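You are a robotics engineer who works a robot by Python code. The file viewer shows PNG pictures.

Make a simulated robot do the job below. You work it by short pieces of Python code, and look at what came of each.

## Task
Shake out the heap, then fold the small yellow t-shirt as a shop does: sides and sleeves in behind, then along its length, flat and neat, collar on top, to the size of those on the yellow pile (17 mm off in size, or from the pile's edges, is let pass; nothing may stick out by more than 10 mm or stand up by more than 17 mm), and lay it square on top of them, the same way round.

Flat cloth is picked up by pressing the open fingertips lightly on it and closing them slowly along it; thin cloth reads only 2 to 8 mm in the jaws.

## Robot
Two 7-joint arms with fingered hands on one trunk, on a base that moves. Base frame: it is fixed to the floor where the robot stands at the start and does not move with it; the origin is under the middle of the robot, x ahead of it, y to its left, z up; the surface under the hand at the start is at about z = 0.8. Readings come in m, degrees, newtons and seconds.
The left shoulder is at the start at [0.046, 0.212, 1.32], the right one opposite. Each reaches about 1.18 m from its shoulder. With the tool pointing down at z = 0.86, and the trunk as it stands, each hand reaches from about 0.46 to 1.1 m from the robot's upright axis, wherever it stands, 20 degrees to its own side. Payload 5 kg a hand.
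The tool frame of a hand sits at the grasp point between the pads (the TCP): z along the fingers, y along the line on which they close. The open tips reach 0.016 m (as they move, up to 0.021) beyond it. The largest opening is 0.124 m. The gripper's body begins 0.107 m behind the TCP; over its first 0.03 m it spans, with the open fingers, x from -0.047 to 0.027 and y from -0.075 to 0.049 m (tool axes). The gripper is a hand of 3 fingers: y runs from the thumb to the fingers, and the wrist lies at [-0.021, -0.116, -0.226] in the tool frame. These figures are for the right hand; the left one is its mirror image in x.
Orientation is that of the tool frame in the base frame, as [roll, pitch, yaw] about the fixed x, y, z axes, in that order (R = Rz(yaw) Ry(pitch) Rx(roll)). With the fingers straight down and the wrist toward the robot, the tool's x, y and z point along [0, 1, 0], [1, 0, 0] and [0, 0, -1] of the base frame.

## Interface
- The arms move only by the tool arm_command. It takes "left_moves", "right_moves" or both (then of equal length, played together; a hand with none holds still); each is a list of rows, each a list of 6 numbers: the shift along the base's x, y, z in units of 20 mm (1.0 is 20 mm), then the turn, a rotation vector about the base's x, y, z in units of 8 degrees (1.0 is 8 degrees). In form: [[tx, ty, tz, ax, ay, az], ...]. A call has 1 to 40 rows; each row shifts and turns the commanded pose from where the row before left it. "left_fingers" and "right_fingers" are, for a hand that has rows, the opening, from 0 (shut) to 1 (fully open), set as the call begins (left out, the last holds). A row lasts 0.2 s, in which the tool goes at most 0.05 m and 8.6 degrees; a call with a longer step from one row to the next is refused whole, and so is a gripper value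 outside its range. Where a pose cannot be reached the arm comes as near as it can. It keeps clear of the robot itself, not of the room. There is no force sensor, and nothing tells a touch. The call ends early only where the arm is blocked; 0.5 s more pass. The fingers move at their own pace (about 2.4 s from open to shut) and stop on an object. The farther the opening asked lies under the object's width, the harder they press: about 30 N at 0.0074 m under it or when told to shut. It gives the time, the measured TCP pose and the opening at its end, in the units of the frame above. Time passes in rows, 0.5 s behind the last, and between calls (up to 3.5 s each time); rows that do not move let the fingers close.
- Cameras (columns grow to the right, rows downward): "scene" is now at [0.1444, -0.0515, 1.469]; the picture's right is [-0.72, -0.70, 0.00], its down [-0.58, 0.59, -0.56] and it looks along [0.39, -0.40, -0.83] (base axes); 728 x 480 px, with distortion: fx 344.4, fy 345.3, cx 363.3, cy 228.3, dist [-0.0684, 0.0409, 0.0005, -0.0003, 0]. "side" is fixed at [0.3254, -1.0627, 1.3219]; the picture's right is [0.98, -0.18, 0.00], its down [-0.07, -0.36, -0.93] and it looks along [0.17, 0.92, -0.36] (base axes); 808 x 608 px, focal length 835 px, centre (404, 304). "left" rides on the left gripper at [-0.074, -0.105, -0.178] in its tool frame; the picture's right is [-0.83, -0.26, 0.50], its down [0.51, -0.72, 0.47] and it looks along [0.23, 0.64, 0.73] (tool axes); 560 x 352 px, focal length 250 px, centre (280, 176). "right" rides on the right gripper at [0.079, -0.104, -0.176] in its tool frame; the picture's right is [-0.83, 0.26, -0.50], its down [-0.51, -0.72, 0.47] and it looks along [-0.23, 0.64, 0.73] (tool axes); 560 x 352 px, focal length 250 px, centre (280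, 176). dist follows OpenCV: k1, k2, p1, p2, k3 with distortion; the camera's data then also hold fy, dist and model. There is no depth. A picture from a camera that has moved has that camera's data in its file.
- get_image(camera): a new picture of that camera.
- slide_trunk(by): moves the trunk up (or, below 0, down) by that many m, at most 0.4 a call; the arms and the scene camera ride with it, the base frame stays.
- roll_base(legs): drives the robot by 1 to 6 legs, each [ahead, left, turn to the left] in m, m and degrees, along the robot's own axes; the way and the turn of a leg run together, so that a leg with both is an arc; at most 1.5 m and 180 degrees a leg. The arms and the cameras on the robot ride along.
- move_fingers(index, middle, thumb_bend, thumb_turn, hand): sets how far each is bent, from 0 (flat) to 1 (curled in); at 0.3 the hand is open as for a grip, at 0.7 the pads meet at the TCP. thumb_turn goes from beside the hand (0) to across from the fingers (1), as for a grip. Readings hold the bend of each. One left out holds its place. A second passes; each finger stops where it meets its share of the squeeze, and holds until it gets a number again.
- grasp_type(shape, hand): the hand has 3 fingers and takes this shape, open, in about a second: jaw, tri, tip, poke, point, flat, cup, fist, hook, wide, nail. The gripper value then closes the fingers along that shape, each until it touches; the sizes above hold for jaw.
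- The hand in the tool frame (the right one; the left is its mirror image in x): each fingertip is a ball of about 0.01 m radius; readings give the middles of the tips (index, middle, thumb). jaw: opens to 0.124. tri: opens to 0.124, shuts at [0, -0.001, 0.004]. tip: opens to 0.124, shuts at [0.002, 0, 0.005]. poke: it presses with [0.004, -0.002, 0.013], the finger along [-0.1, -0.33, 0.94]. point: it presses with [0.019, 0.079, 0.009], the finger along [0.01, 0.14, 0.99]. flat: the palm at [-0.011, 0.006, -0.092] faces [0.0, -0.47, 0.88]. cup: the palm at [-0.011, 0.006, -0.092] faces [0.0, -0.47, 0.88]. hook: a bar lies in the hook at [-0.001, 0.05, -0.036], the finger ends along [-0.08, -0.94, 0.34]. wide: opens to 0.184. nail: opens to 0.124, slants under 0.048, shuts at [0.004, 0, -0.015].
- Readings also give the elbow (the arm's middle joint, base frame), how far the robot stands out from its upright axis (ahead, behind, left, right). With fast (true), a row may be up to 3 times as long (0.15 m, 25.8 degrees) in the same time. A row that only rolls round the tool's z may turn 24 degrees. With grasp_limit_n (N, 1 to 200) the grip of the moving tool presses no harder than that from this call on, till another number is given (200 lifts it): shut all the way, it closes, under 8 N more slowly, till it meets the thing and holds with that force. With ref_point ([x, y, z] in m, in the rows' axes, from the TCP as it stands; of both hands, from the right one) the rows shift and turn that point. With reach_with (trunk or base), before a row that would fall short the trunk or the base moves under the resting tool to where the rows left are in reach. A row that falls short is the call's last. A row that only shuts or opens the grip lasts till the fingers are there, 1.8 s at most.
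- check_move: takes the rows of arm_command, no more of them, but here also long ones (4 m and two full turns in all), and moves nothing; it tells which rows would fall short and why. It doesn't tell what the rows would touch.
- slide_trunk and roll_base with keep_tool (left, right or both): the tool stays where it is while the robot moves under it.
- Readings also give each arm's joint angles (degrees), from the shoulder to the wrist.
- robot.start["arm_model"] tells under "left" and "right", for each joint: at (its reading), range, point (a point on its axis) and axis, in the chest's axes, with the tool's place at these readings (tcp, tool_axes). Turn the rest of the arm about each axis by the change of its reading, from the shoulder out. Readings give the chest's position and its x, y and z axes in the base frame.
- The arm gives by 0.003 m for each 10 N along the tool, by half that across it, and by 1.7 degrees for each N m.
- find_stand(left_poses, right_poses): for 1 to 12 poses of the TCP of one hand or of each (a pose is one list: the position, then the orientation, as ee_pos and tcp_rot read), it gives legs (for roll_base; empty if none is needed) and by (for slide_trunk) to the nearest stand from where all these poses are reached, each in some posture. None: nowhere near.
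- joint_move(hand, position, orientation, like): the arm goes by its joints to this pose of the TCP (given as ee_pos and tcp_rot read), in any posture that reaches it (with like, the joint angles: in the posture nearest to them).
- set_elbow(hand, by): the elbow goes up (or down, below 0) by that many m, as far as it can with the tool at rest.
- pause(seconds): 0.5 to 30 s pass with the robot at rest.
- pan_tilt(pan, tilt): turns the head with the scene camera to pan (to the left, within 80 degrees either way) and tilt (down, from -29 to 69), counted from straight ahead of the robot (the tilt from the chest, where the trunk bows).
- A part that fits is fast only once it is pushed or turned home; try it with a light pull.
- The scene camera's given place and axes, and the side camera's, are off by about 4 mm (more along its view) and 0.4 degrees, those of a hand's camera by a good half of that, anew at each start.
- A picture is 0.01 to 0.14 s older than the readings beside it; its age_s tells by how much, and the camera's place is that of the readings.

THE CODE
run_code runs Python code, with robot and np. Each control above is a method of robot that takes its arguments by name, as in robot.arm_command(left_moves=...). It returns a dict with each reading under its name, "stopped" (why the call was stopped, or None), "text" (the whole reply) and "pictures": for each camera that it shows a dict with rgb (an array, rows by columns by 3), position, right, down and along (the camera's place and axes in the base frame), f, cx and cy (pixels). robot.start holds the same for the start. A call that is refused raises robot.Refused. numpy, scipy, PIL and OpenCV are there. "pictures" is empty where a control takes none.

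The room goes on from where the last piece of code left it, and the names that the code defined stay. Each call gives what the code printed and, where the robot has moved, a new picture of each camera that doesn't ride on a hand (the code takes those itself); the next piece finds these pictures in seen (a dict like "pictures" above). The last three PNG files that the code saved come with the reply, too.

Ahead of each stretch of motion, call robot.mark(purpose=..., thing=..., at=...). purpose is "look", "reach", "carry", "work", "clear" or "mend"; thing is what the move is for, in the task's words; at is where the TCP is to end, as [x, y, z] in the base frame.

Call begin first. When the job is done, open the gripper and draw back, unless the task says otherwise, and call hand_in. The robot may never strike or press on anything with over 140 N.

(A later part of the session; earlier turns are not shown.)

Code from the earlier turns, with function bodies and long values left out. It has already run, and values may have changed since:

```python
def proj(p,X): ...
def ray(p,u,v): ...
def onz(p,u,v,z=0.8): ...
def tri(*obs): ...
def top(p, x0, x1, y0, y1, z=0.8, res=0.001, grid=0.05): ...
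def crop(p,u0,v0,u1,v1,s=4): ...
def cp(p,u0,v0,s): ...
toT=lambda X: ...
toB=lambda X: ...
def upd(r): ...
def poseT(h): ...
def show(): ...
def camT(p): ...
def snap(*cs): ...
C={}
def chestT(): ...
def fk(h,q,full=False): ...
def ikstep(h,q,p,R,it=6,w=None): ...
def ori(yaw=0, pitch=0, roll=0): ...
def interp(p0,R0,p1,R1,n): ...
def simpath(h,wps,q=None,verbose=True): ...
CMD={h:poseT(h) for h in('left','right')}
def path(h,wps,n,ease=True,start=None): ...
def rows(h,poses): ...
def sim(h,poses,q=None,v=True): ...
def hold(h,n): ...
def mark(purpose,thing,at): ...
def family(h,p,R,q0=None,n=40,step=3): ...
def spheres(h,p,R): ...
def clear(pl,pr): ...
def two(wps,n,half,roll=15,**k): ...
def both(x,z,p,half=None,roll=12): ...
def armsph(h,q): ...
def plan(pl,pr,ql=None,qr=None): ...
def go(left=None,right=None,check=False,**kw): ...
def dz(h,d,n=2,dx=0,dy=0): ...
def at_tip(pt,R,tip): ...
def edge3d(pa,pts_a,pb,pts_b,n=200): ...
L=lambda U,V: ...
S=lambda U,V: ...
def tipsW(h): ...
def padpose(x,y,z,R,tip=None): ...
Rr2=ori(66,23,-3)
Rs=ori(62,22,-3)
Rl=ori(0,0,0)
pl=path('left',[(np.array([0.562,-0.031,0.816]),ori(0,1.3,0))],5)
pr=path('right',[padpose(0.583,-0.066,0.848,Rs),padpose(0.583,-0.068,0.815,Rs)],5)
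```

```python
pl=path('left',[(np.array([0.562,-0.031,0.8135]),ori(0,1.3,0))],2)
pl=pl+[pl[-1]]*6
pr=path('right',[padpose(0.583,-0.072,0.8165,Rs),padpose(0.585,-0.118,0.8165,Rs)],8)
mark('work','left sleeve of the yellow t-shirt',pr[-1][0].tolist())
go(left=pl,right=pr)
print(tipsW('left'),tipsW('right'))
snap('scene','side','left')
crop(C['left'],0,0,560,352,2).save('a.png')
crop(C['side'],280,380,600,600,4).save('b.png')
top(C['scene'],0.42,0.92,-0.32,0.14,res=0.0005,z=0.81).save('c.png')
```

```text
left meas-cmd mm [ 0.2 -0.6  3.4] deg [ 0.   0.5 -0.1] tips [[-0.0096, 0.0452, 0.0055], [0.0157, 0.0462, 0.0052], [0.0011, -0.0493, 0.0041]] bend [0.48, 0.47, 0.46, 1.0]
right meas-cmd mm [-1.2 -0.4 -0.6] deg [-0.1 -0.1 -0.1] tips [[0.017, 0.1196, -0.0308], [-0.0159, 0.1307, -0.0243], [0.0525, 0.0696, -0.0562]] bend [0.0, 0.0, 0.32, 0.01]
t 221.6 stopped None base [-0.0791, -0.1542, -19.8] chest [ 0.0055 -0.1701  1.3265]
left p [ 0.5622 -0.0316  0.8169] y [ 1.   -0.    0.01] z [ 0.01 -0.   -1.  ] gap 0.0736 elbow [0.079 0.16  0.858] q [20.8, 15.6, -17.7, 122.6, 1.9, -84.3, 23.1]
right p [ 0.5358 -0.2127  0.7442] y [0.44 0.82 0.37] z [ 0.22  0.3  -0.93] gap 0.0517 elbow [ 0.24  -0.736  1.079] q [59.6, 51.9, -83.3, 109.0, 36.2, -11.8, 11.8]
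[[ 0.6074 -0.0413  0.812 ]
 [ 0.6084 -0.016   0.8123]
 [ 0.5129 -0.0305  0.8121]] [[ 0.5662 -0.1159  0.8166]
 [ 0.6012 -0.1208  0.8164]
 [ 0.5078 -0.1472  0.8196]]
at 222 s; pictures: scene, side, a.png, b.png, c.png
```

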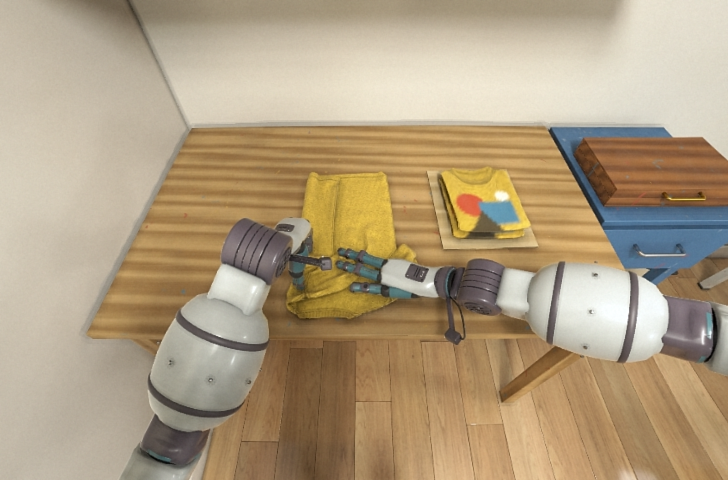

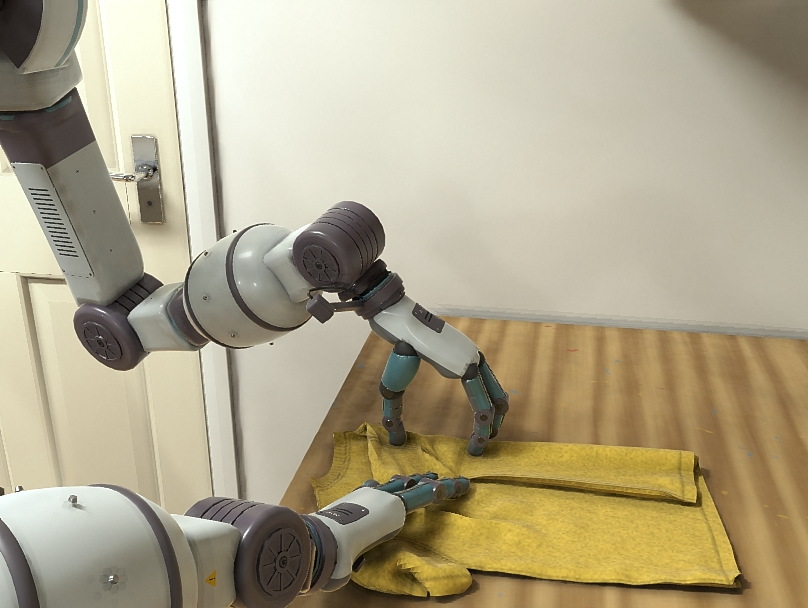

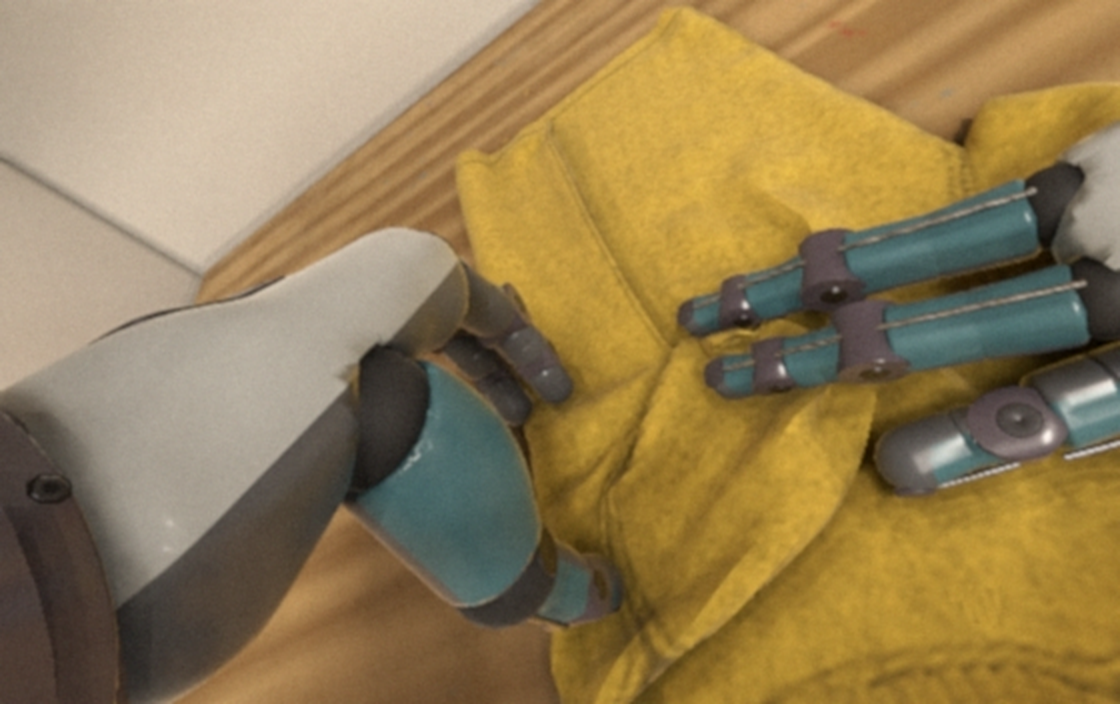

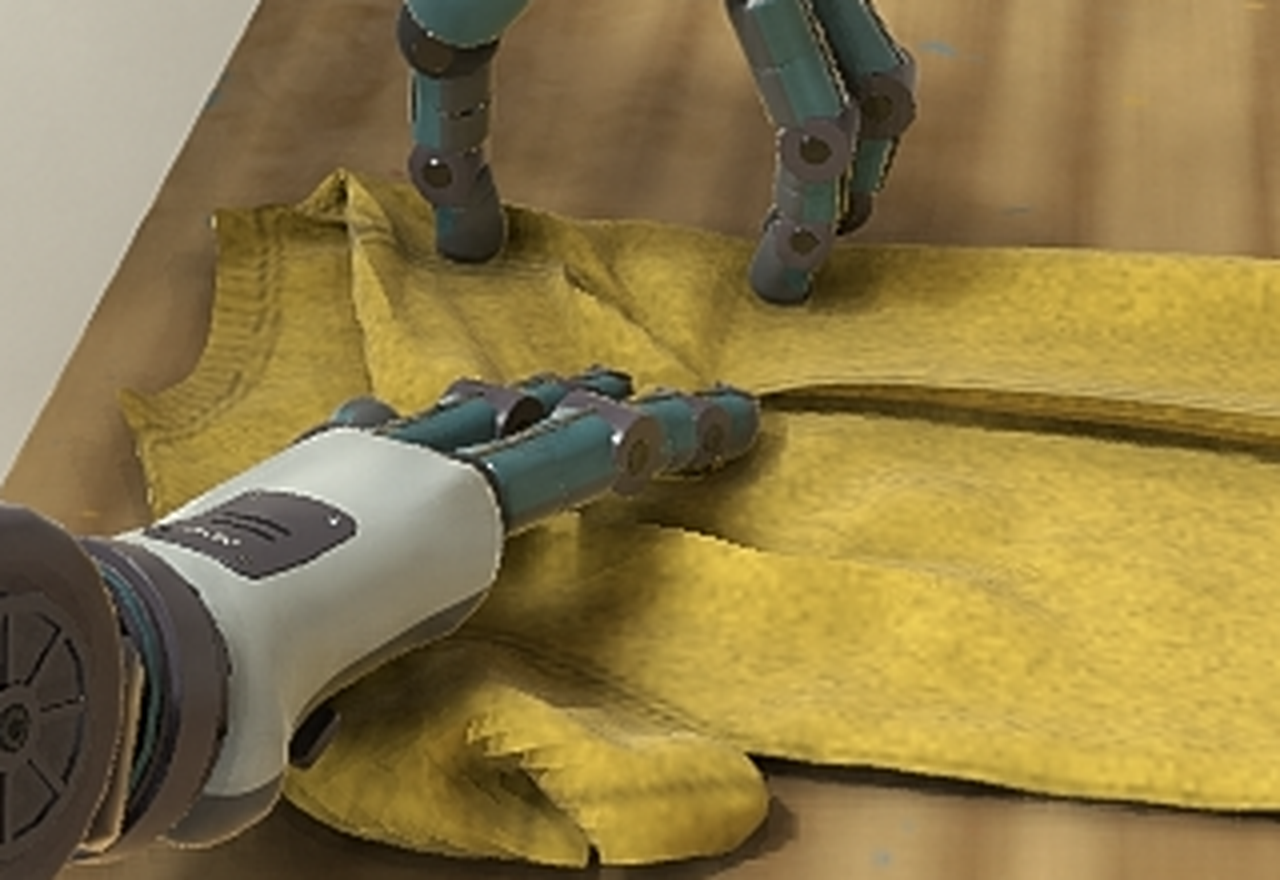

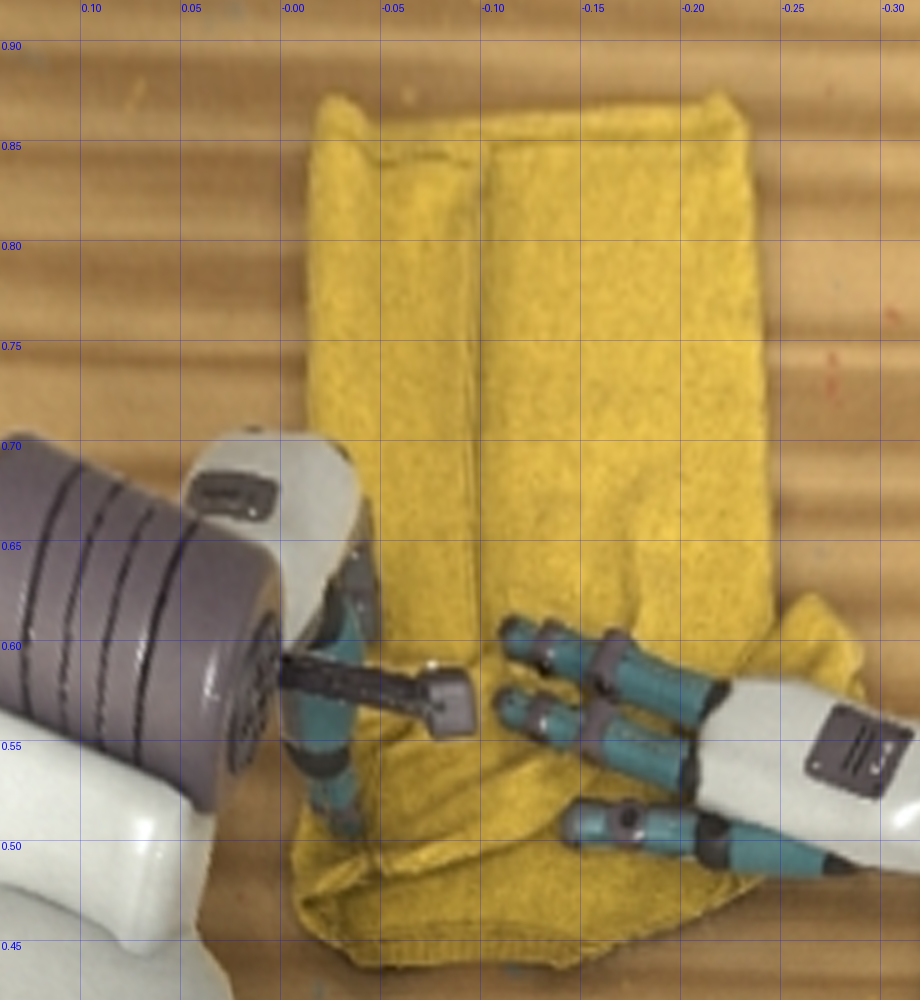

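```python
pl=path('left',[(np.array([0.562,-0.031,0.816]),ori(0,1.3,0))],2)
pr=path('right',[padpose(0.580,-0.150,0.8150,Rs),padpose(0.575,-0.19,0.8135,Rs),padpose(0.572,-0.212,0.8135,Rs),padpose(0.565,-0.225,0.85,Rs),padpose(0.56,-0.24,0.90,ori(62,14,-3))],16)
pl=pl+[pl[-1]]*14
plan(pl,pr)
mark('work','left sleeve of the yellow t-shirt',pr[-1][0].tolist())
go(left=pl,right=pr)
print(tipsW('left'),tipsW('right'))
snap('scene','side','left','right')
crop(C['left'],200,50,560,352,3).save('a.png')
crop(C['side'],280,380,600,600,4).save('b.png')
top(C['scene'],0.42,0.92,-0.32,0.14,res=0.0005,z=0.81).save('c.png')
```

```text
arm-arm 0.128  maxY 0.226 elbowY 0.161 table 0.005 under shelf z 0.00 err 0.0000 q6 -84 
   ql [ 20.  16. -18. 123.   2. -84.  23.] qr [  97.   68. -117.  121.   53.  -10.    9.] elbows [0.07 0.16 0.86] [ 0.23 -0.81  1.26]
left meas-cmd mm [ 0.6 -0.5  1.4] deg [ 0.   0.3 -0.1] tips [[-0.0096, 0.0452, 0.0055], [0.0157, 0.0462, 0.0052], [-0.0001, -0.0489, 0.0048]] bend [0.48, 0.47, 0.46, 1.0]
right meas-cmd mm [-0.6 -0.3 -0.4] deg [ 0.1 -0.2 -0.2] tips [[0.0155, 0.119, -0.0305], [-0.0159, 0.1307, -0.0243], [0.0525, 0.0696, -0.0562]] bend [0.0, 0.0, 0.32, 0.01]
t 225.3 stopped None base [-0.0791, -0.1541, -19.8] chest [ 0.0059 -0.1697  1.3264]
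left p [ 0.5626 -0.0315  0.8174] y [ 1.   -0.    0.02] z [ 0.02 -0.   -1.  ] gap 0.0728 elbow [0.077 0.161 0.858] q [20.7, 15.7, -17.7, 122.7, 1.8, -84.0, 23.1]
right p [ 0.5073 -0.3424  0.8434] y [0.46 0.85 0.24] z [ 0.16  0.19 -0.97] gap 0.0517 elbow [ 0.227 -0.813  1.26 ] q [96.1, 68.0, -116.2, 121.5, 52.6, -10.4, 8.9]
[[ 0.6079 -0.0412  0.8127]
 [ 0.6089 -0.0159  0.813 ]
 [ 0.5138 -0.0315  0.8117]] [[ 0.5432 -0.239   0.9013]
 [ 0.577  -0.243   0.8998]
 [ 0.484  -0.2683  0.9121]]
at 225 s; pictures: scene, side, a.png, b.png, c.png
```

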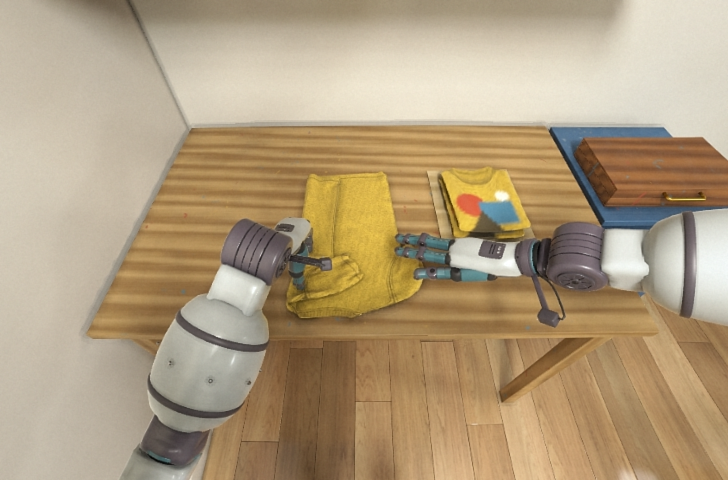

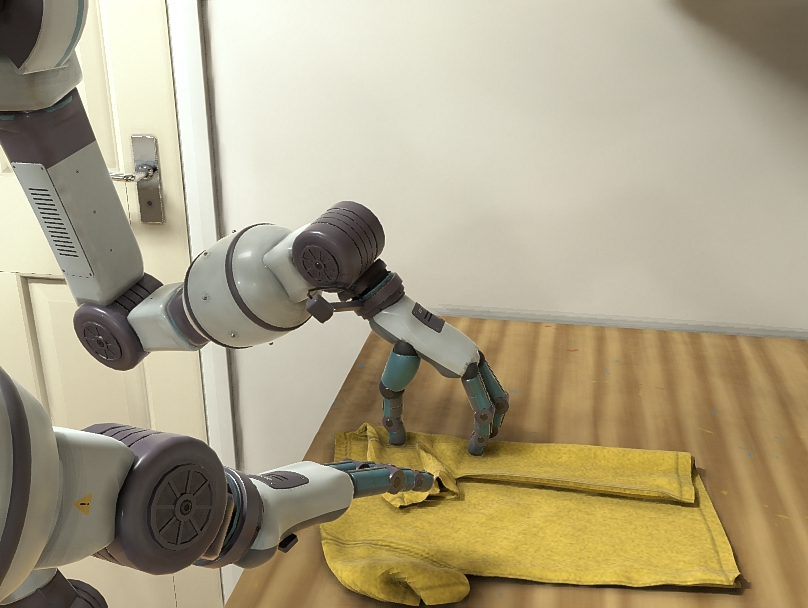

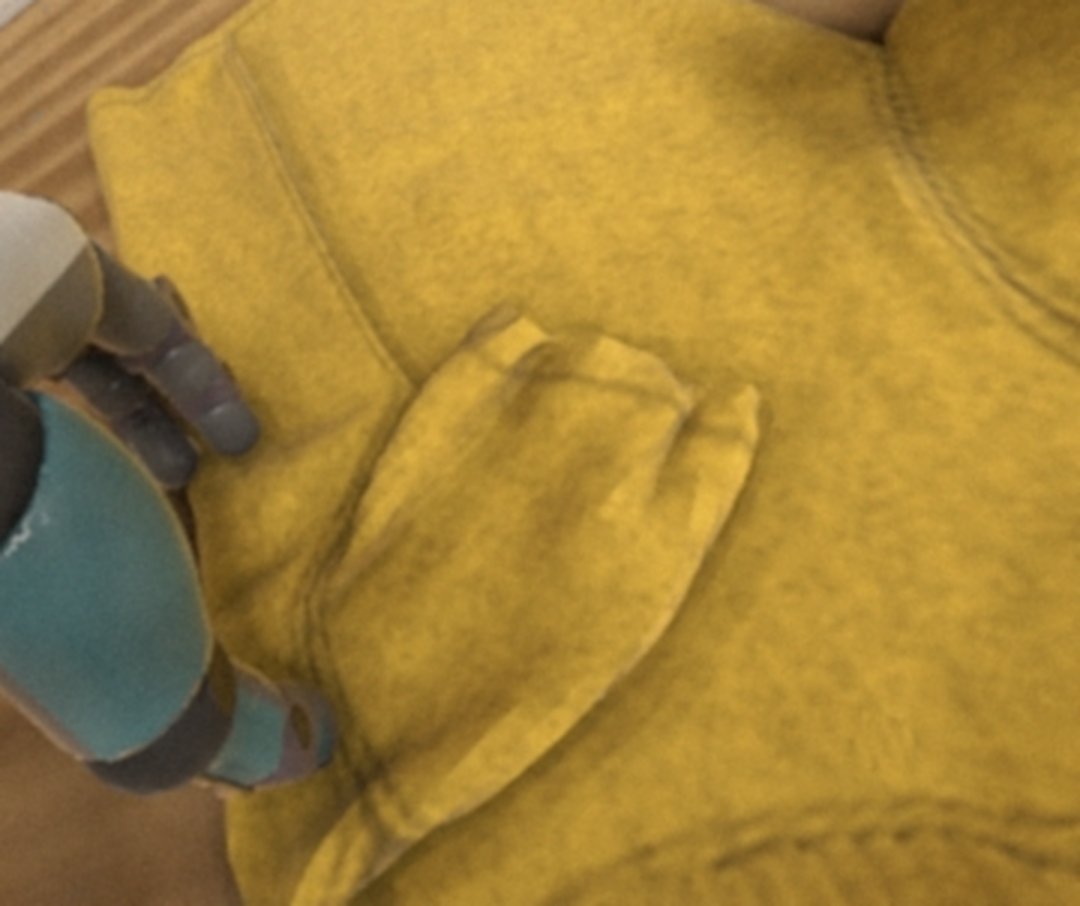

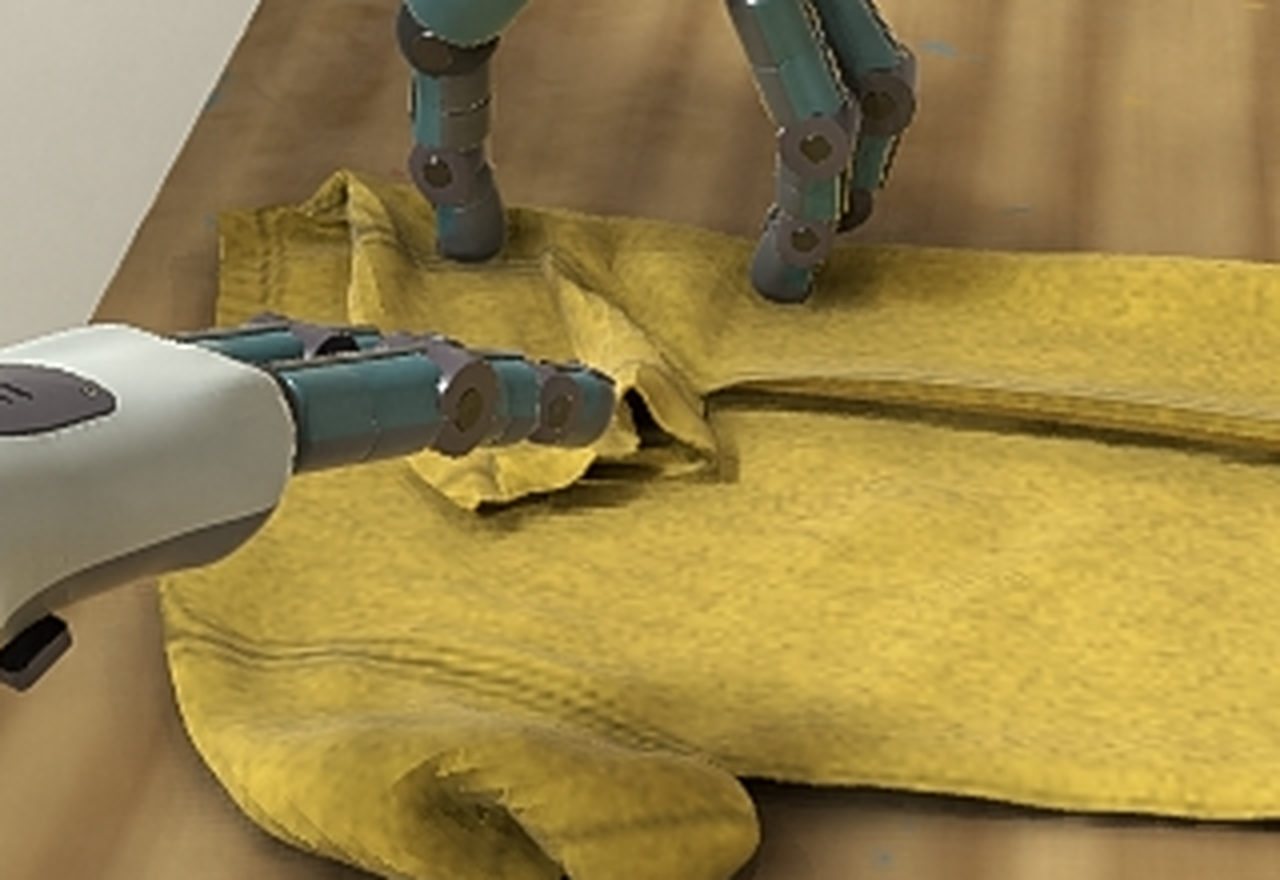

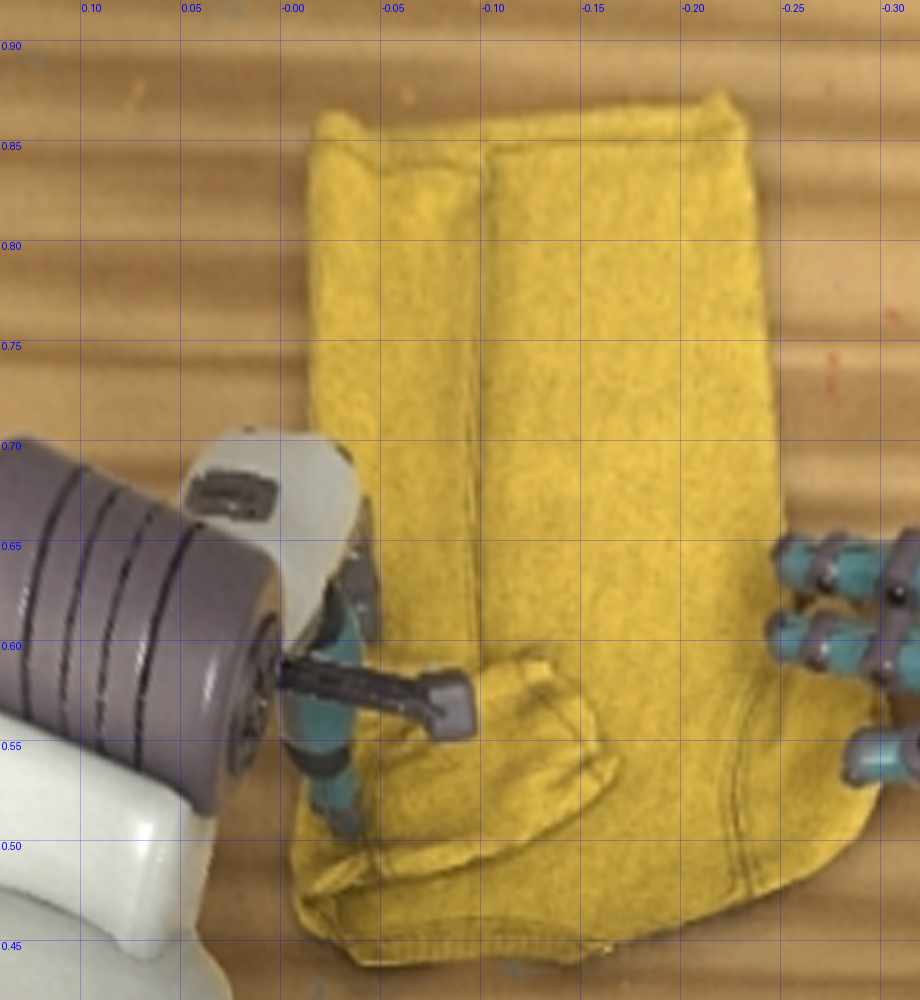

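```python
crop(C['right'],0,0,560,352,2).save('a.png')
crop(C['side'],310,520,490,608,7).save('b.png')
crop(C['left'],400,0,560,200,5).save('c.png')
```

```text
at 225 s; pictures: a.png, b.png, c.png
```

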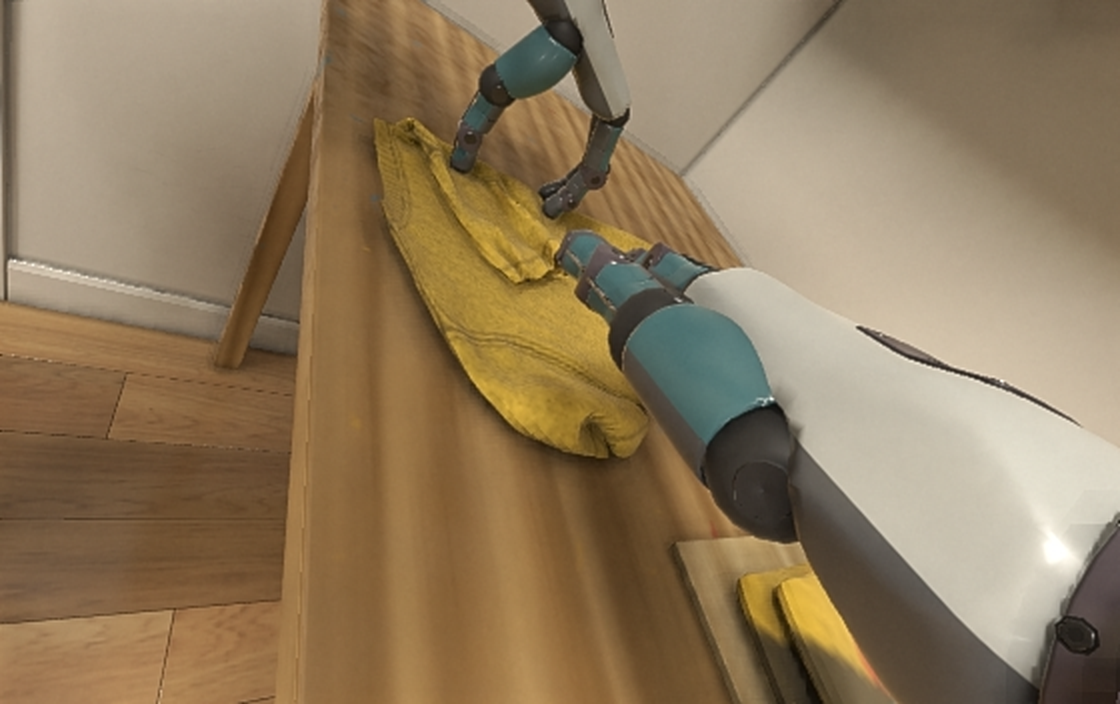

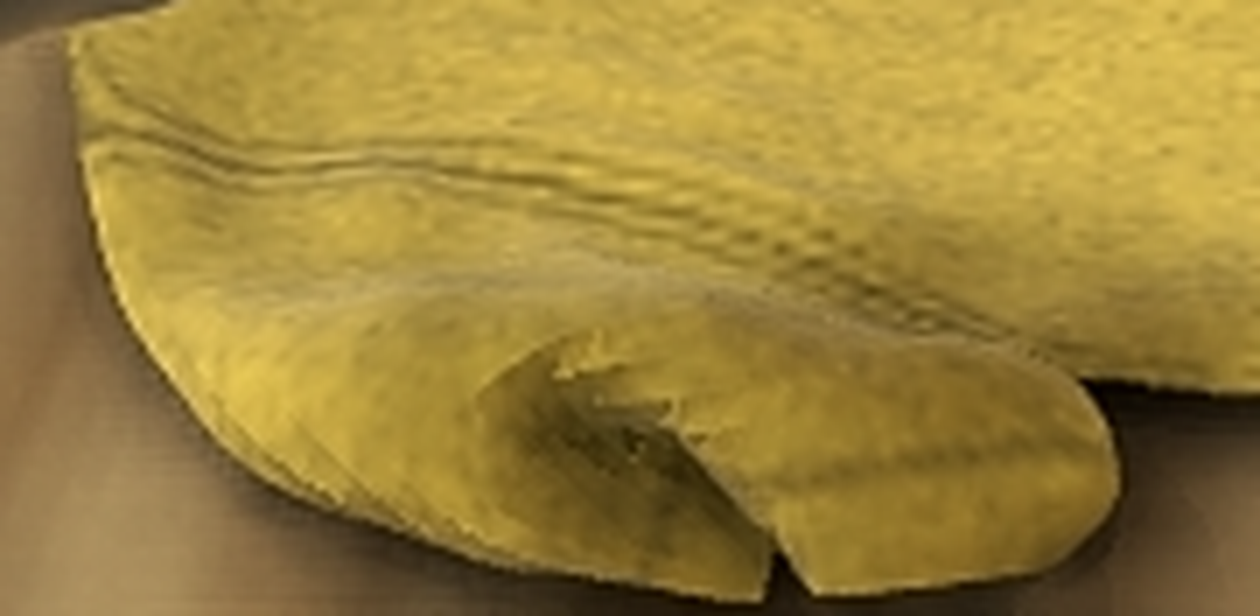

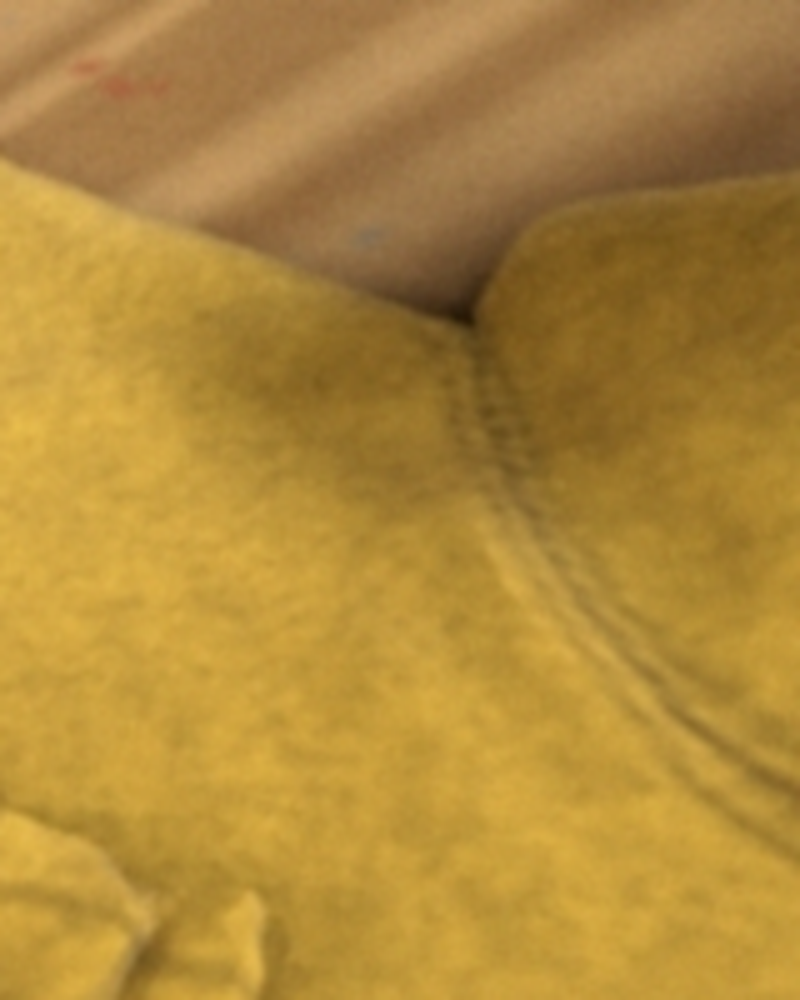

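```python
sd=cp(C['side'],310,520,7); rc=cp(C['right'],0,0,2)
print('corner',tri(sd(760,598),rc(608,458)))
for nm,u,v in [('e1',100,260),('e2',220,440),('e3',350,510),('e4',520,570),('c',760,598),('l',1040,575)]:
    print(nm,onz(C['side'],310+u/7,520+v/7,0.806).round(3))
RlH=ori(-85,0,0); RrS=ori(76,0,0)
pl=path('left',[(np.array([0.563,-0.031,0.86]),ori(0,1,0)),(np.array([0.70,-0.11,0.895]),ori(-45,0,0)),(np.array([0.84,-0.228,0.865]),RlH),(np.array([0.848,-0.236,0.84]),RlH)],20)
pr=path('right',[(np.array([0.538,-0.305,0.872]),RrS)],20)
plan(pl,pr)
pl2=path('left',[(np.array([0.848,-0.22,0.815]),RlH),(np.array([0.848,-0.19,0.855]),ori(-85,8,0)),(np.array([0.845,-0.135,0.83]),ori(-88,25,0))],12,start=pl[-1])
pr2=path('right',[(np.array([0.538,-0.29,0.816]),RrS),(np.array([0.536,-0.19,0.90]),ori(88,-10,0)),(np.array([0.534,-0.09,0.838]),ori(100,-22,0))],12,start=pr[-1])
plan(pl+pl2,pr+pr2)
```

```text
corner (array([ 0.5805, -0.2969,  0.8   ]), [array([ 0.7, -2.2]), array([-0.6,  1.5])])
e1 [ 0.483 -0.257  0.806]
e2 [ 0.508 -0.29   0.806]
e3 [ 0.527 -0.3    0.806]
e4 [ 0.551 -0.307  0.806]
c [ 0.582 -0.307  0.806]
l [ 0.616 -0.297  0.806]
arm-arm 0.168  maxY 0.251 elbowY 0.186 table 0.111 under shelf z 1.18 err 0.0000 q6 -90 
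   ql [ 75.  -0. -32.  41.  60. -77. -68.] qr [ 120.   50. -135.  115.  100.  -19.  -27.] elbows [0.44 0.02 1.08] [ 0.35 -0.73  1.36]
arm-arm 0.072  maxY 0.251 elbowY 0.186 table 0.090 under shelf z 1.18 err 0.0000 q6 -90 
   ql [ 71.   7. -17.  35.  80. -83. -91.] qr [ 118.   10. -132.  101.  100.  -35.  -19.] elbows [0.42 0.09 1.05] [ 0.5  -0.44  1.38]
at 225 s; pictures: none, as the robot has not moved
```

```python
RlH=ori(-85,0,0); RrS=ori(72,0,0)
mark('reach','right side and sleeve of the yellow t-shirt',[0.848,-0.236,0.84])
pl=path('left',[(np.array([0.563,-0.031,0.855]),ori(0,1,0))],4)
pr=path('right',[(np.array([0.535,-0.303,0.872]),RrS)],4)
go(left=pl,right=pr)
r=robot.grasp_type(shape='jaw',hand='right'); upd(r)
pl=path('left',[(np.array([0.70,-0.11,0.89]),ori(-45,0,0)),(np.array([0.838,-0.226,0.865]),RlH),(np.array([0.848,-0.236,0.835]),RlH)],16)
pr=[CMD['right']]*8+path('right',[(np.array([0.535,-0.301,0.848]),RrS)],8)
go(left=pl,right=pr,lf=0.25,rf=0.23)
print(tipsW('left'),tipsW('right'))
snap('scene','side','left','right')
crop(C['right'],100,50,460,352,3).save('a.png')
crop(C['side'],280,380,808,608,2.4 if False else 2).save('b.png')
top(C['scene'],0.42,0.92,-0.34,0.12,res=0.0005,z=0.81).save('c.png')
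```

```text
left meas-cmd mm [ 1.6  0.  -0.8] deg [ 0.   0.1 -0.1] tips [[-0.0091, 0.0537, 0.0049], [0.0144, 0.0534, 0.0045], [-0.0002, -0.0541, 0.0041]] bend [0.42, 0.42, 0.43, 0.99]
right meas-cmd mm [-0.  -0.3 -1.3] deg [-0.1  0.   0.1] tips [[0.0164, 0.1195, -0.0301], [-0.0159, 0.1307, -0.0243], [0.0525, 0.0696, -0.0562]] bend [0.0, 0.0, 0.32, 0.01]
t 226.5 stopped None base [-0.0791, -0.1541, -19.8] chest [ 0.0069 -0.1698  1.3264]
left p [ 0.5646 -0.031   0.8542] y [ 1.   -0.    0.02] z [ 0.02 -0.   -1.  ] gap 0.0858 elbow [0.098 0.159 0.86 ] q [23.3, 15.4, -17.2, 125.4, 2.9, -89.2, 22.7]
right p [ 0.535  -0.3033  0.8707] y [ 0.31  0.95 -0.  ] z [-0. -0. -1.] gap 0.0517 elbow [ 0.33  -0.753  1.318] q [112.1, 54.3, -124.6, 116.8, 86.0, -24.5, -14.0]
left meas-cmd mm [ 1.  -0.3  0.2] deg [-0.1 -0.   0. ] tips [[-0.0091, 0.0245, 0.0051], [0.0145, 0.0248, 0.0049], [-0.0002, -0.0258, 0.0032]] bend [0.61, 0.6, 0.6, 1.0]
right meas-cmd mm [ 0.1 -1.  -1.1] deg [-0.1  0.  -0. ] tips [[0.0081, 0.0239, 0.005], [-0.015, 0.0237, 0.005], [-0.0003, -0.0248, 0.0028]] bend [0.61, 0.61, 0.61, 1.0]
t 231.2 stopped None base [-0.0791, -0.1542, -19.8] chest [ 0.007  -0.1703  1.3263]
left p [ 0.849  -0.2363  0.8352] y [ 0.09 -1.    0.  ] z [ 0. -0. -1.] gap 0.032 elbow [0.442 0.025 1.081] q [75.1, 0.4, -34.3, 40.4, 62.3, -75.8, -67.8]
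right p [ 0.5351 -0.302   0.8469] y [ 0.31  0.95 -0.  ] z [-0. -0. -1.] gap 0.0291 elbow [ 0.329 -0.753  1.292] q [106.7, 54.4, -120.9, 115.4, 83.1, -25.1, -13.8]
[[ 0.8421 -0.2615  0.8301]
 [ 0.8656 -0.2597  0.8303]
 [ 0.8466 -0.2106  0.832 ]] [[ 0.5348 -0.2768  0.8419]
 [ 0.5567 -0.2841  0.8419]
 [ 0.5278 -0.3257  0.8441]]
at 231 s; pictures: scene, side, a.png, b.png, c.png
```

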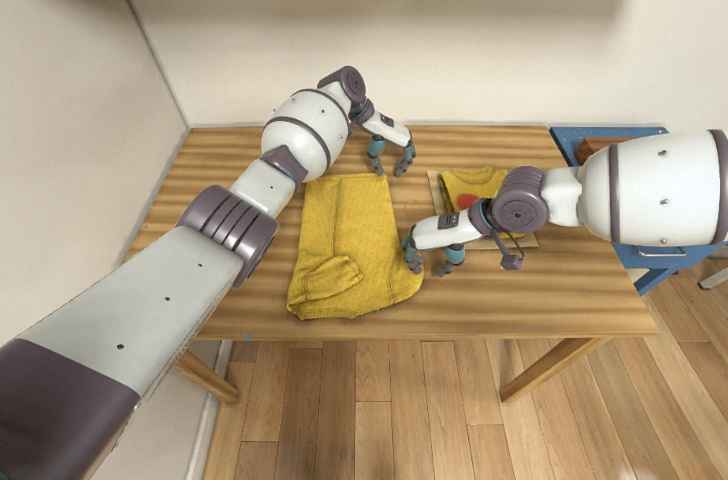

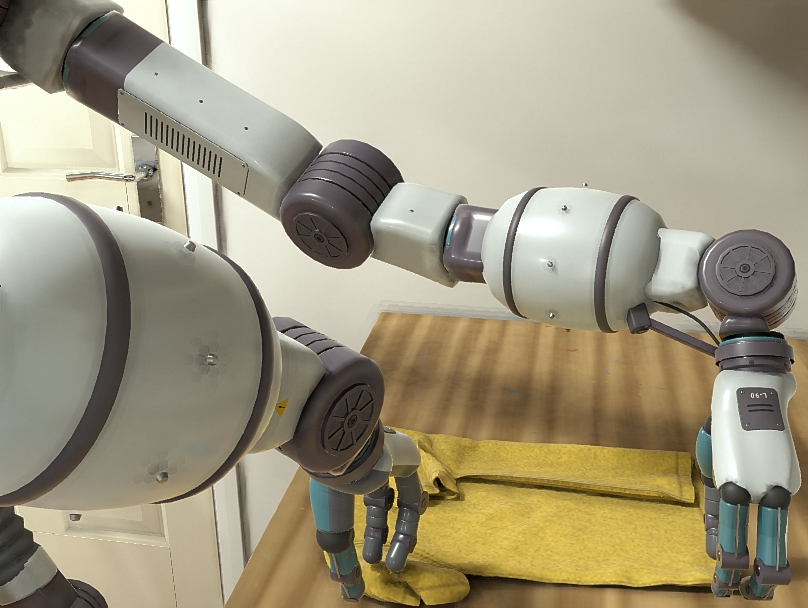

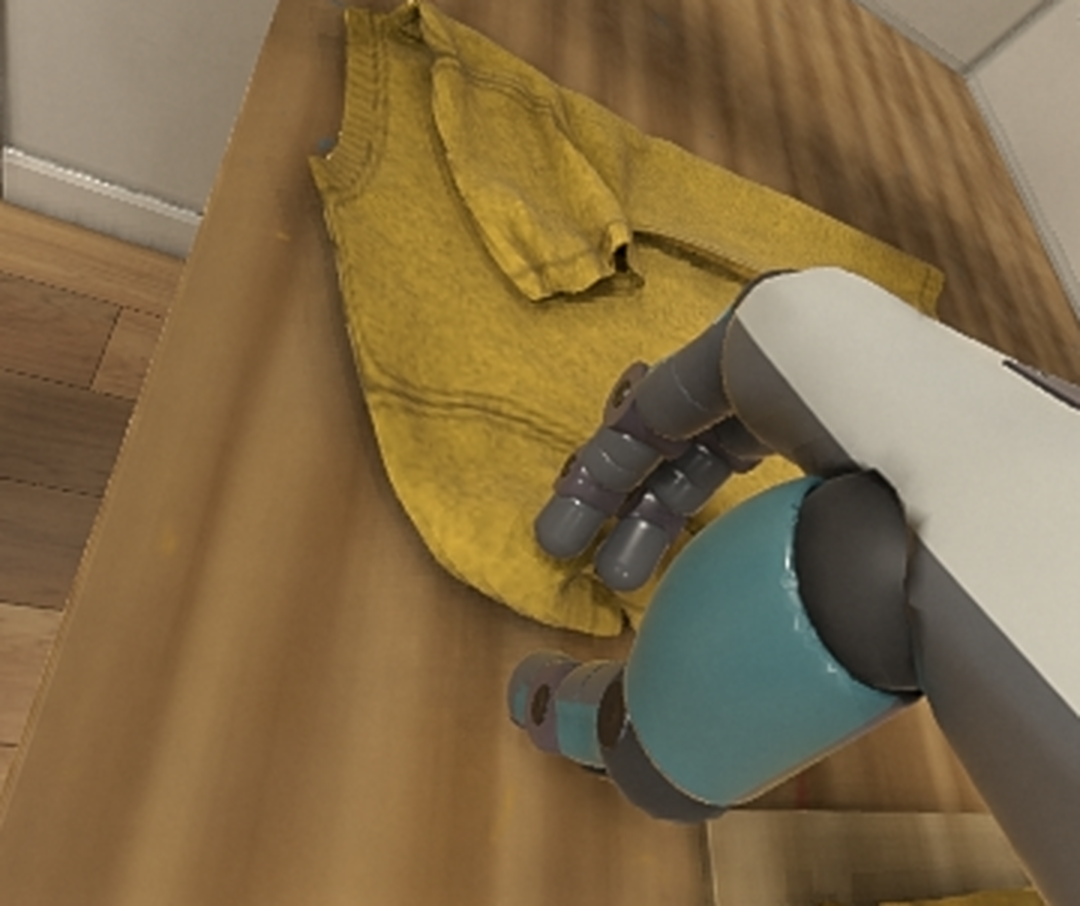

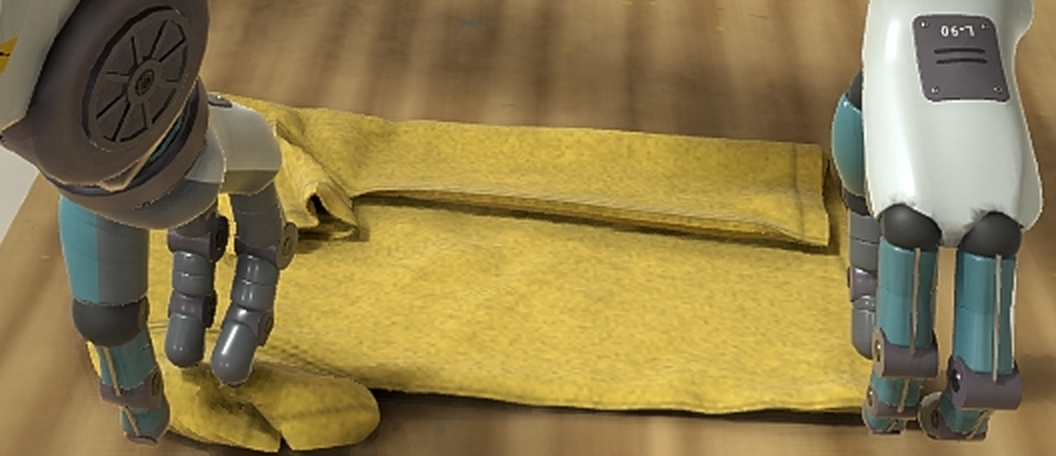

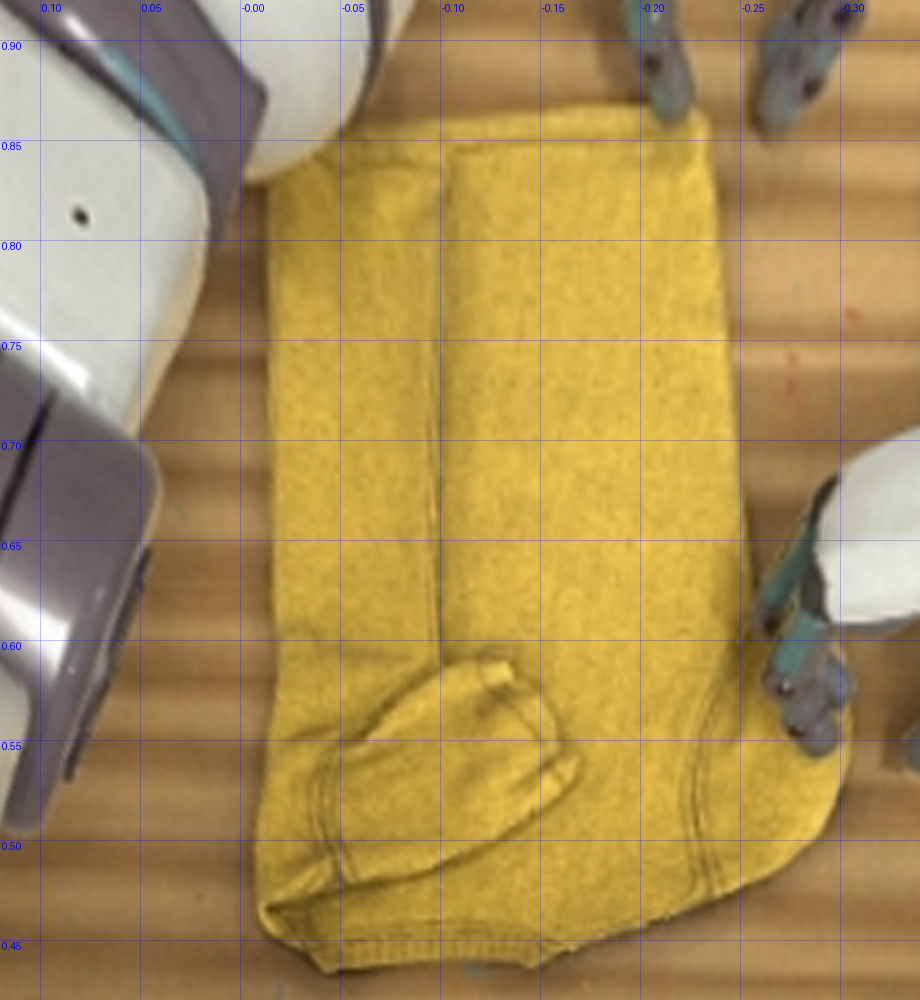

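```python
mark('reach','right side and sleeve of the yellow t-shirt',[0.527,-0.299,0.816])
pl=path('left',[(np.array([0.847,-0.235,0.8145]),ori(-85,1.5,0))],5)
pr=path('right',[(np.array([0.527,-0.299,0.838]),RrS),(np.array([0.527,-0.299,0.8165]),ori(72,3,0))],5)
go(left=pl,right=pr)
print(tipsW('left'),tipsW('right'))
snap('scene','side','left','right')
crop(C['right'],200,150,400,320,5).save('a.png')
crop(C['side'],280,380,808,608,2).save('b.png')
top(C['scene'],0.42,0.92,-0.34,0.12,res=0.0005,z=0.81).save('c.png')
```

```text
left meas-cmd mm [ 0.6 -0.4 -0.3] deg [ 0.2  0.  -0. ] tips [[-0.0091, 0.0245, 0.0051], [0.0145, 0.0248, 0.0049], [-0.0002, -0.0258, 0.0032]] bend [0.61, 0.6, 0.6, 1.0]
right meas-cmd mm [ 0.6 -0.3  2.7] deg [-0.1 -0.2 -0. ] tips [[0.0081, 0.0239, 0.005], [-0.015, 0.0237, 0.005], [-0.0003, -0.0248, 0.0028]] bend [0.61, 0.61, 0.6, 1.0]
t 232.8 stopped None base [-0.0791, -0.1542, -19.8] chest [ 0.006  -0.17    1.3264]
left p [ 0.8476 -0.2354  0.8142] y [ 0.09 -1.    0.02] z [ 0.   -0.02 -1.  ] gap 0.032 elbow [0.438 0.022 1.076] q [74.5, 0.0, -33.6, 37.9, 63.0, -74.1, -70.6]
right p [ 0.5276 -0.2993  0.8192] y [0.31 0.95 0.05] z [ 0.02  0.05 -1.  ] gap 0.0296 elbow [ 0.326 -0.753  1.275] q [103.7, 54.5, -121.8, 114.2, 81.7, -19.7, -15.2]
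[[ 0.8406 -0.2607  0.8097]
 [ 0.8642 -0.259   0.8099]
 [ 0.8451 -0.2098  0.8104]] [[ 0.5273 -0.2738  0.8154]
 [ 0.5492 -0.2812  0.8155]
 [ 0.5203 -0.3228  0.8151]]
at 233 s; pictures: scene, side, a.png, b.png, c.png
```

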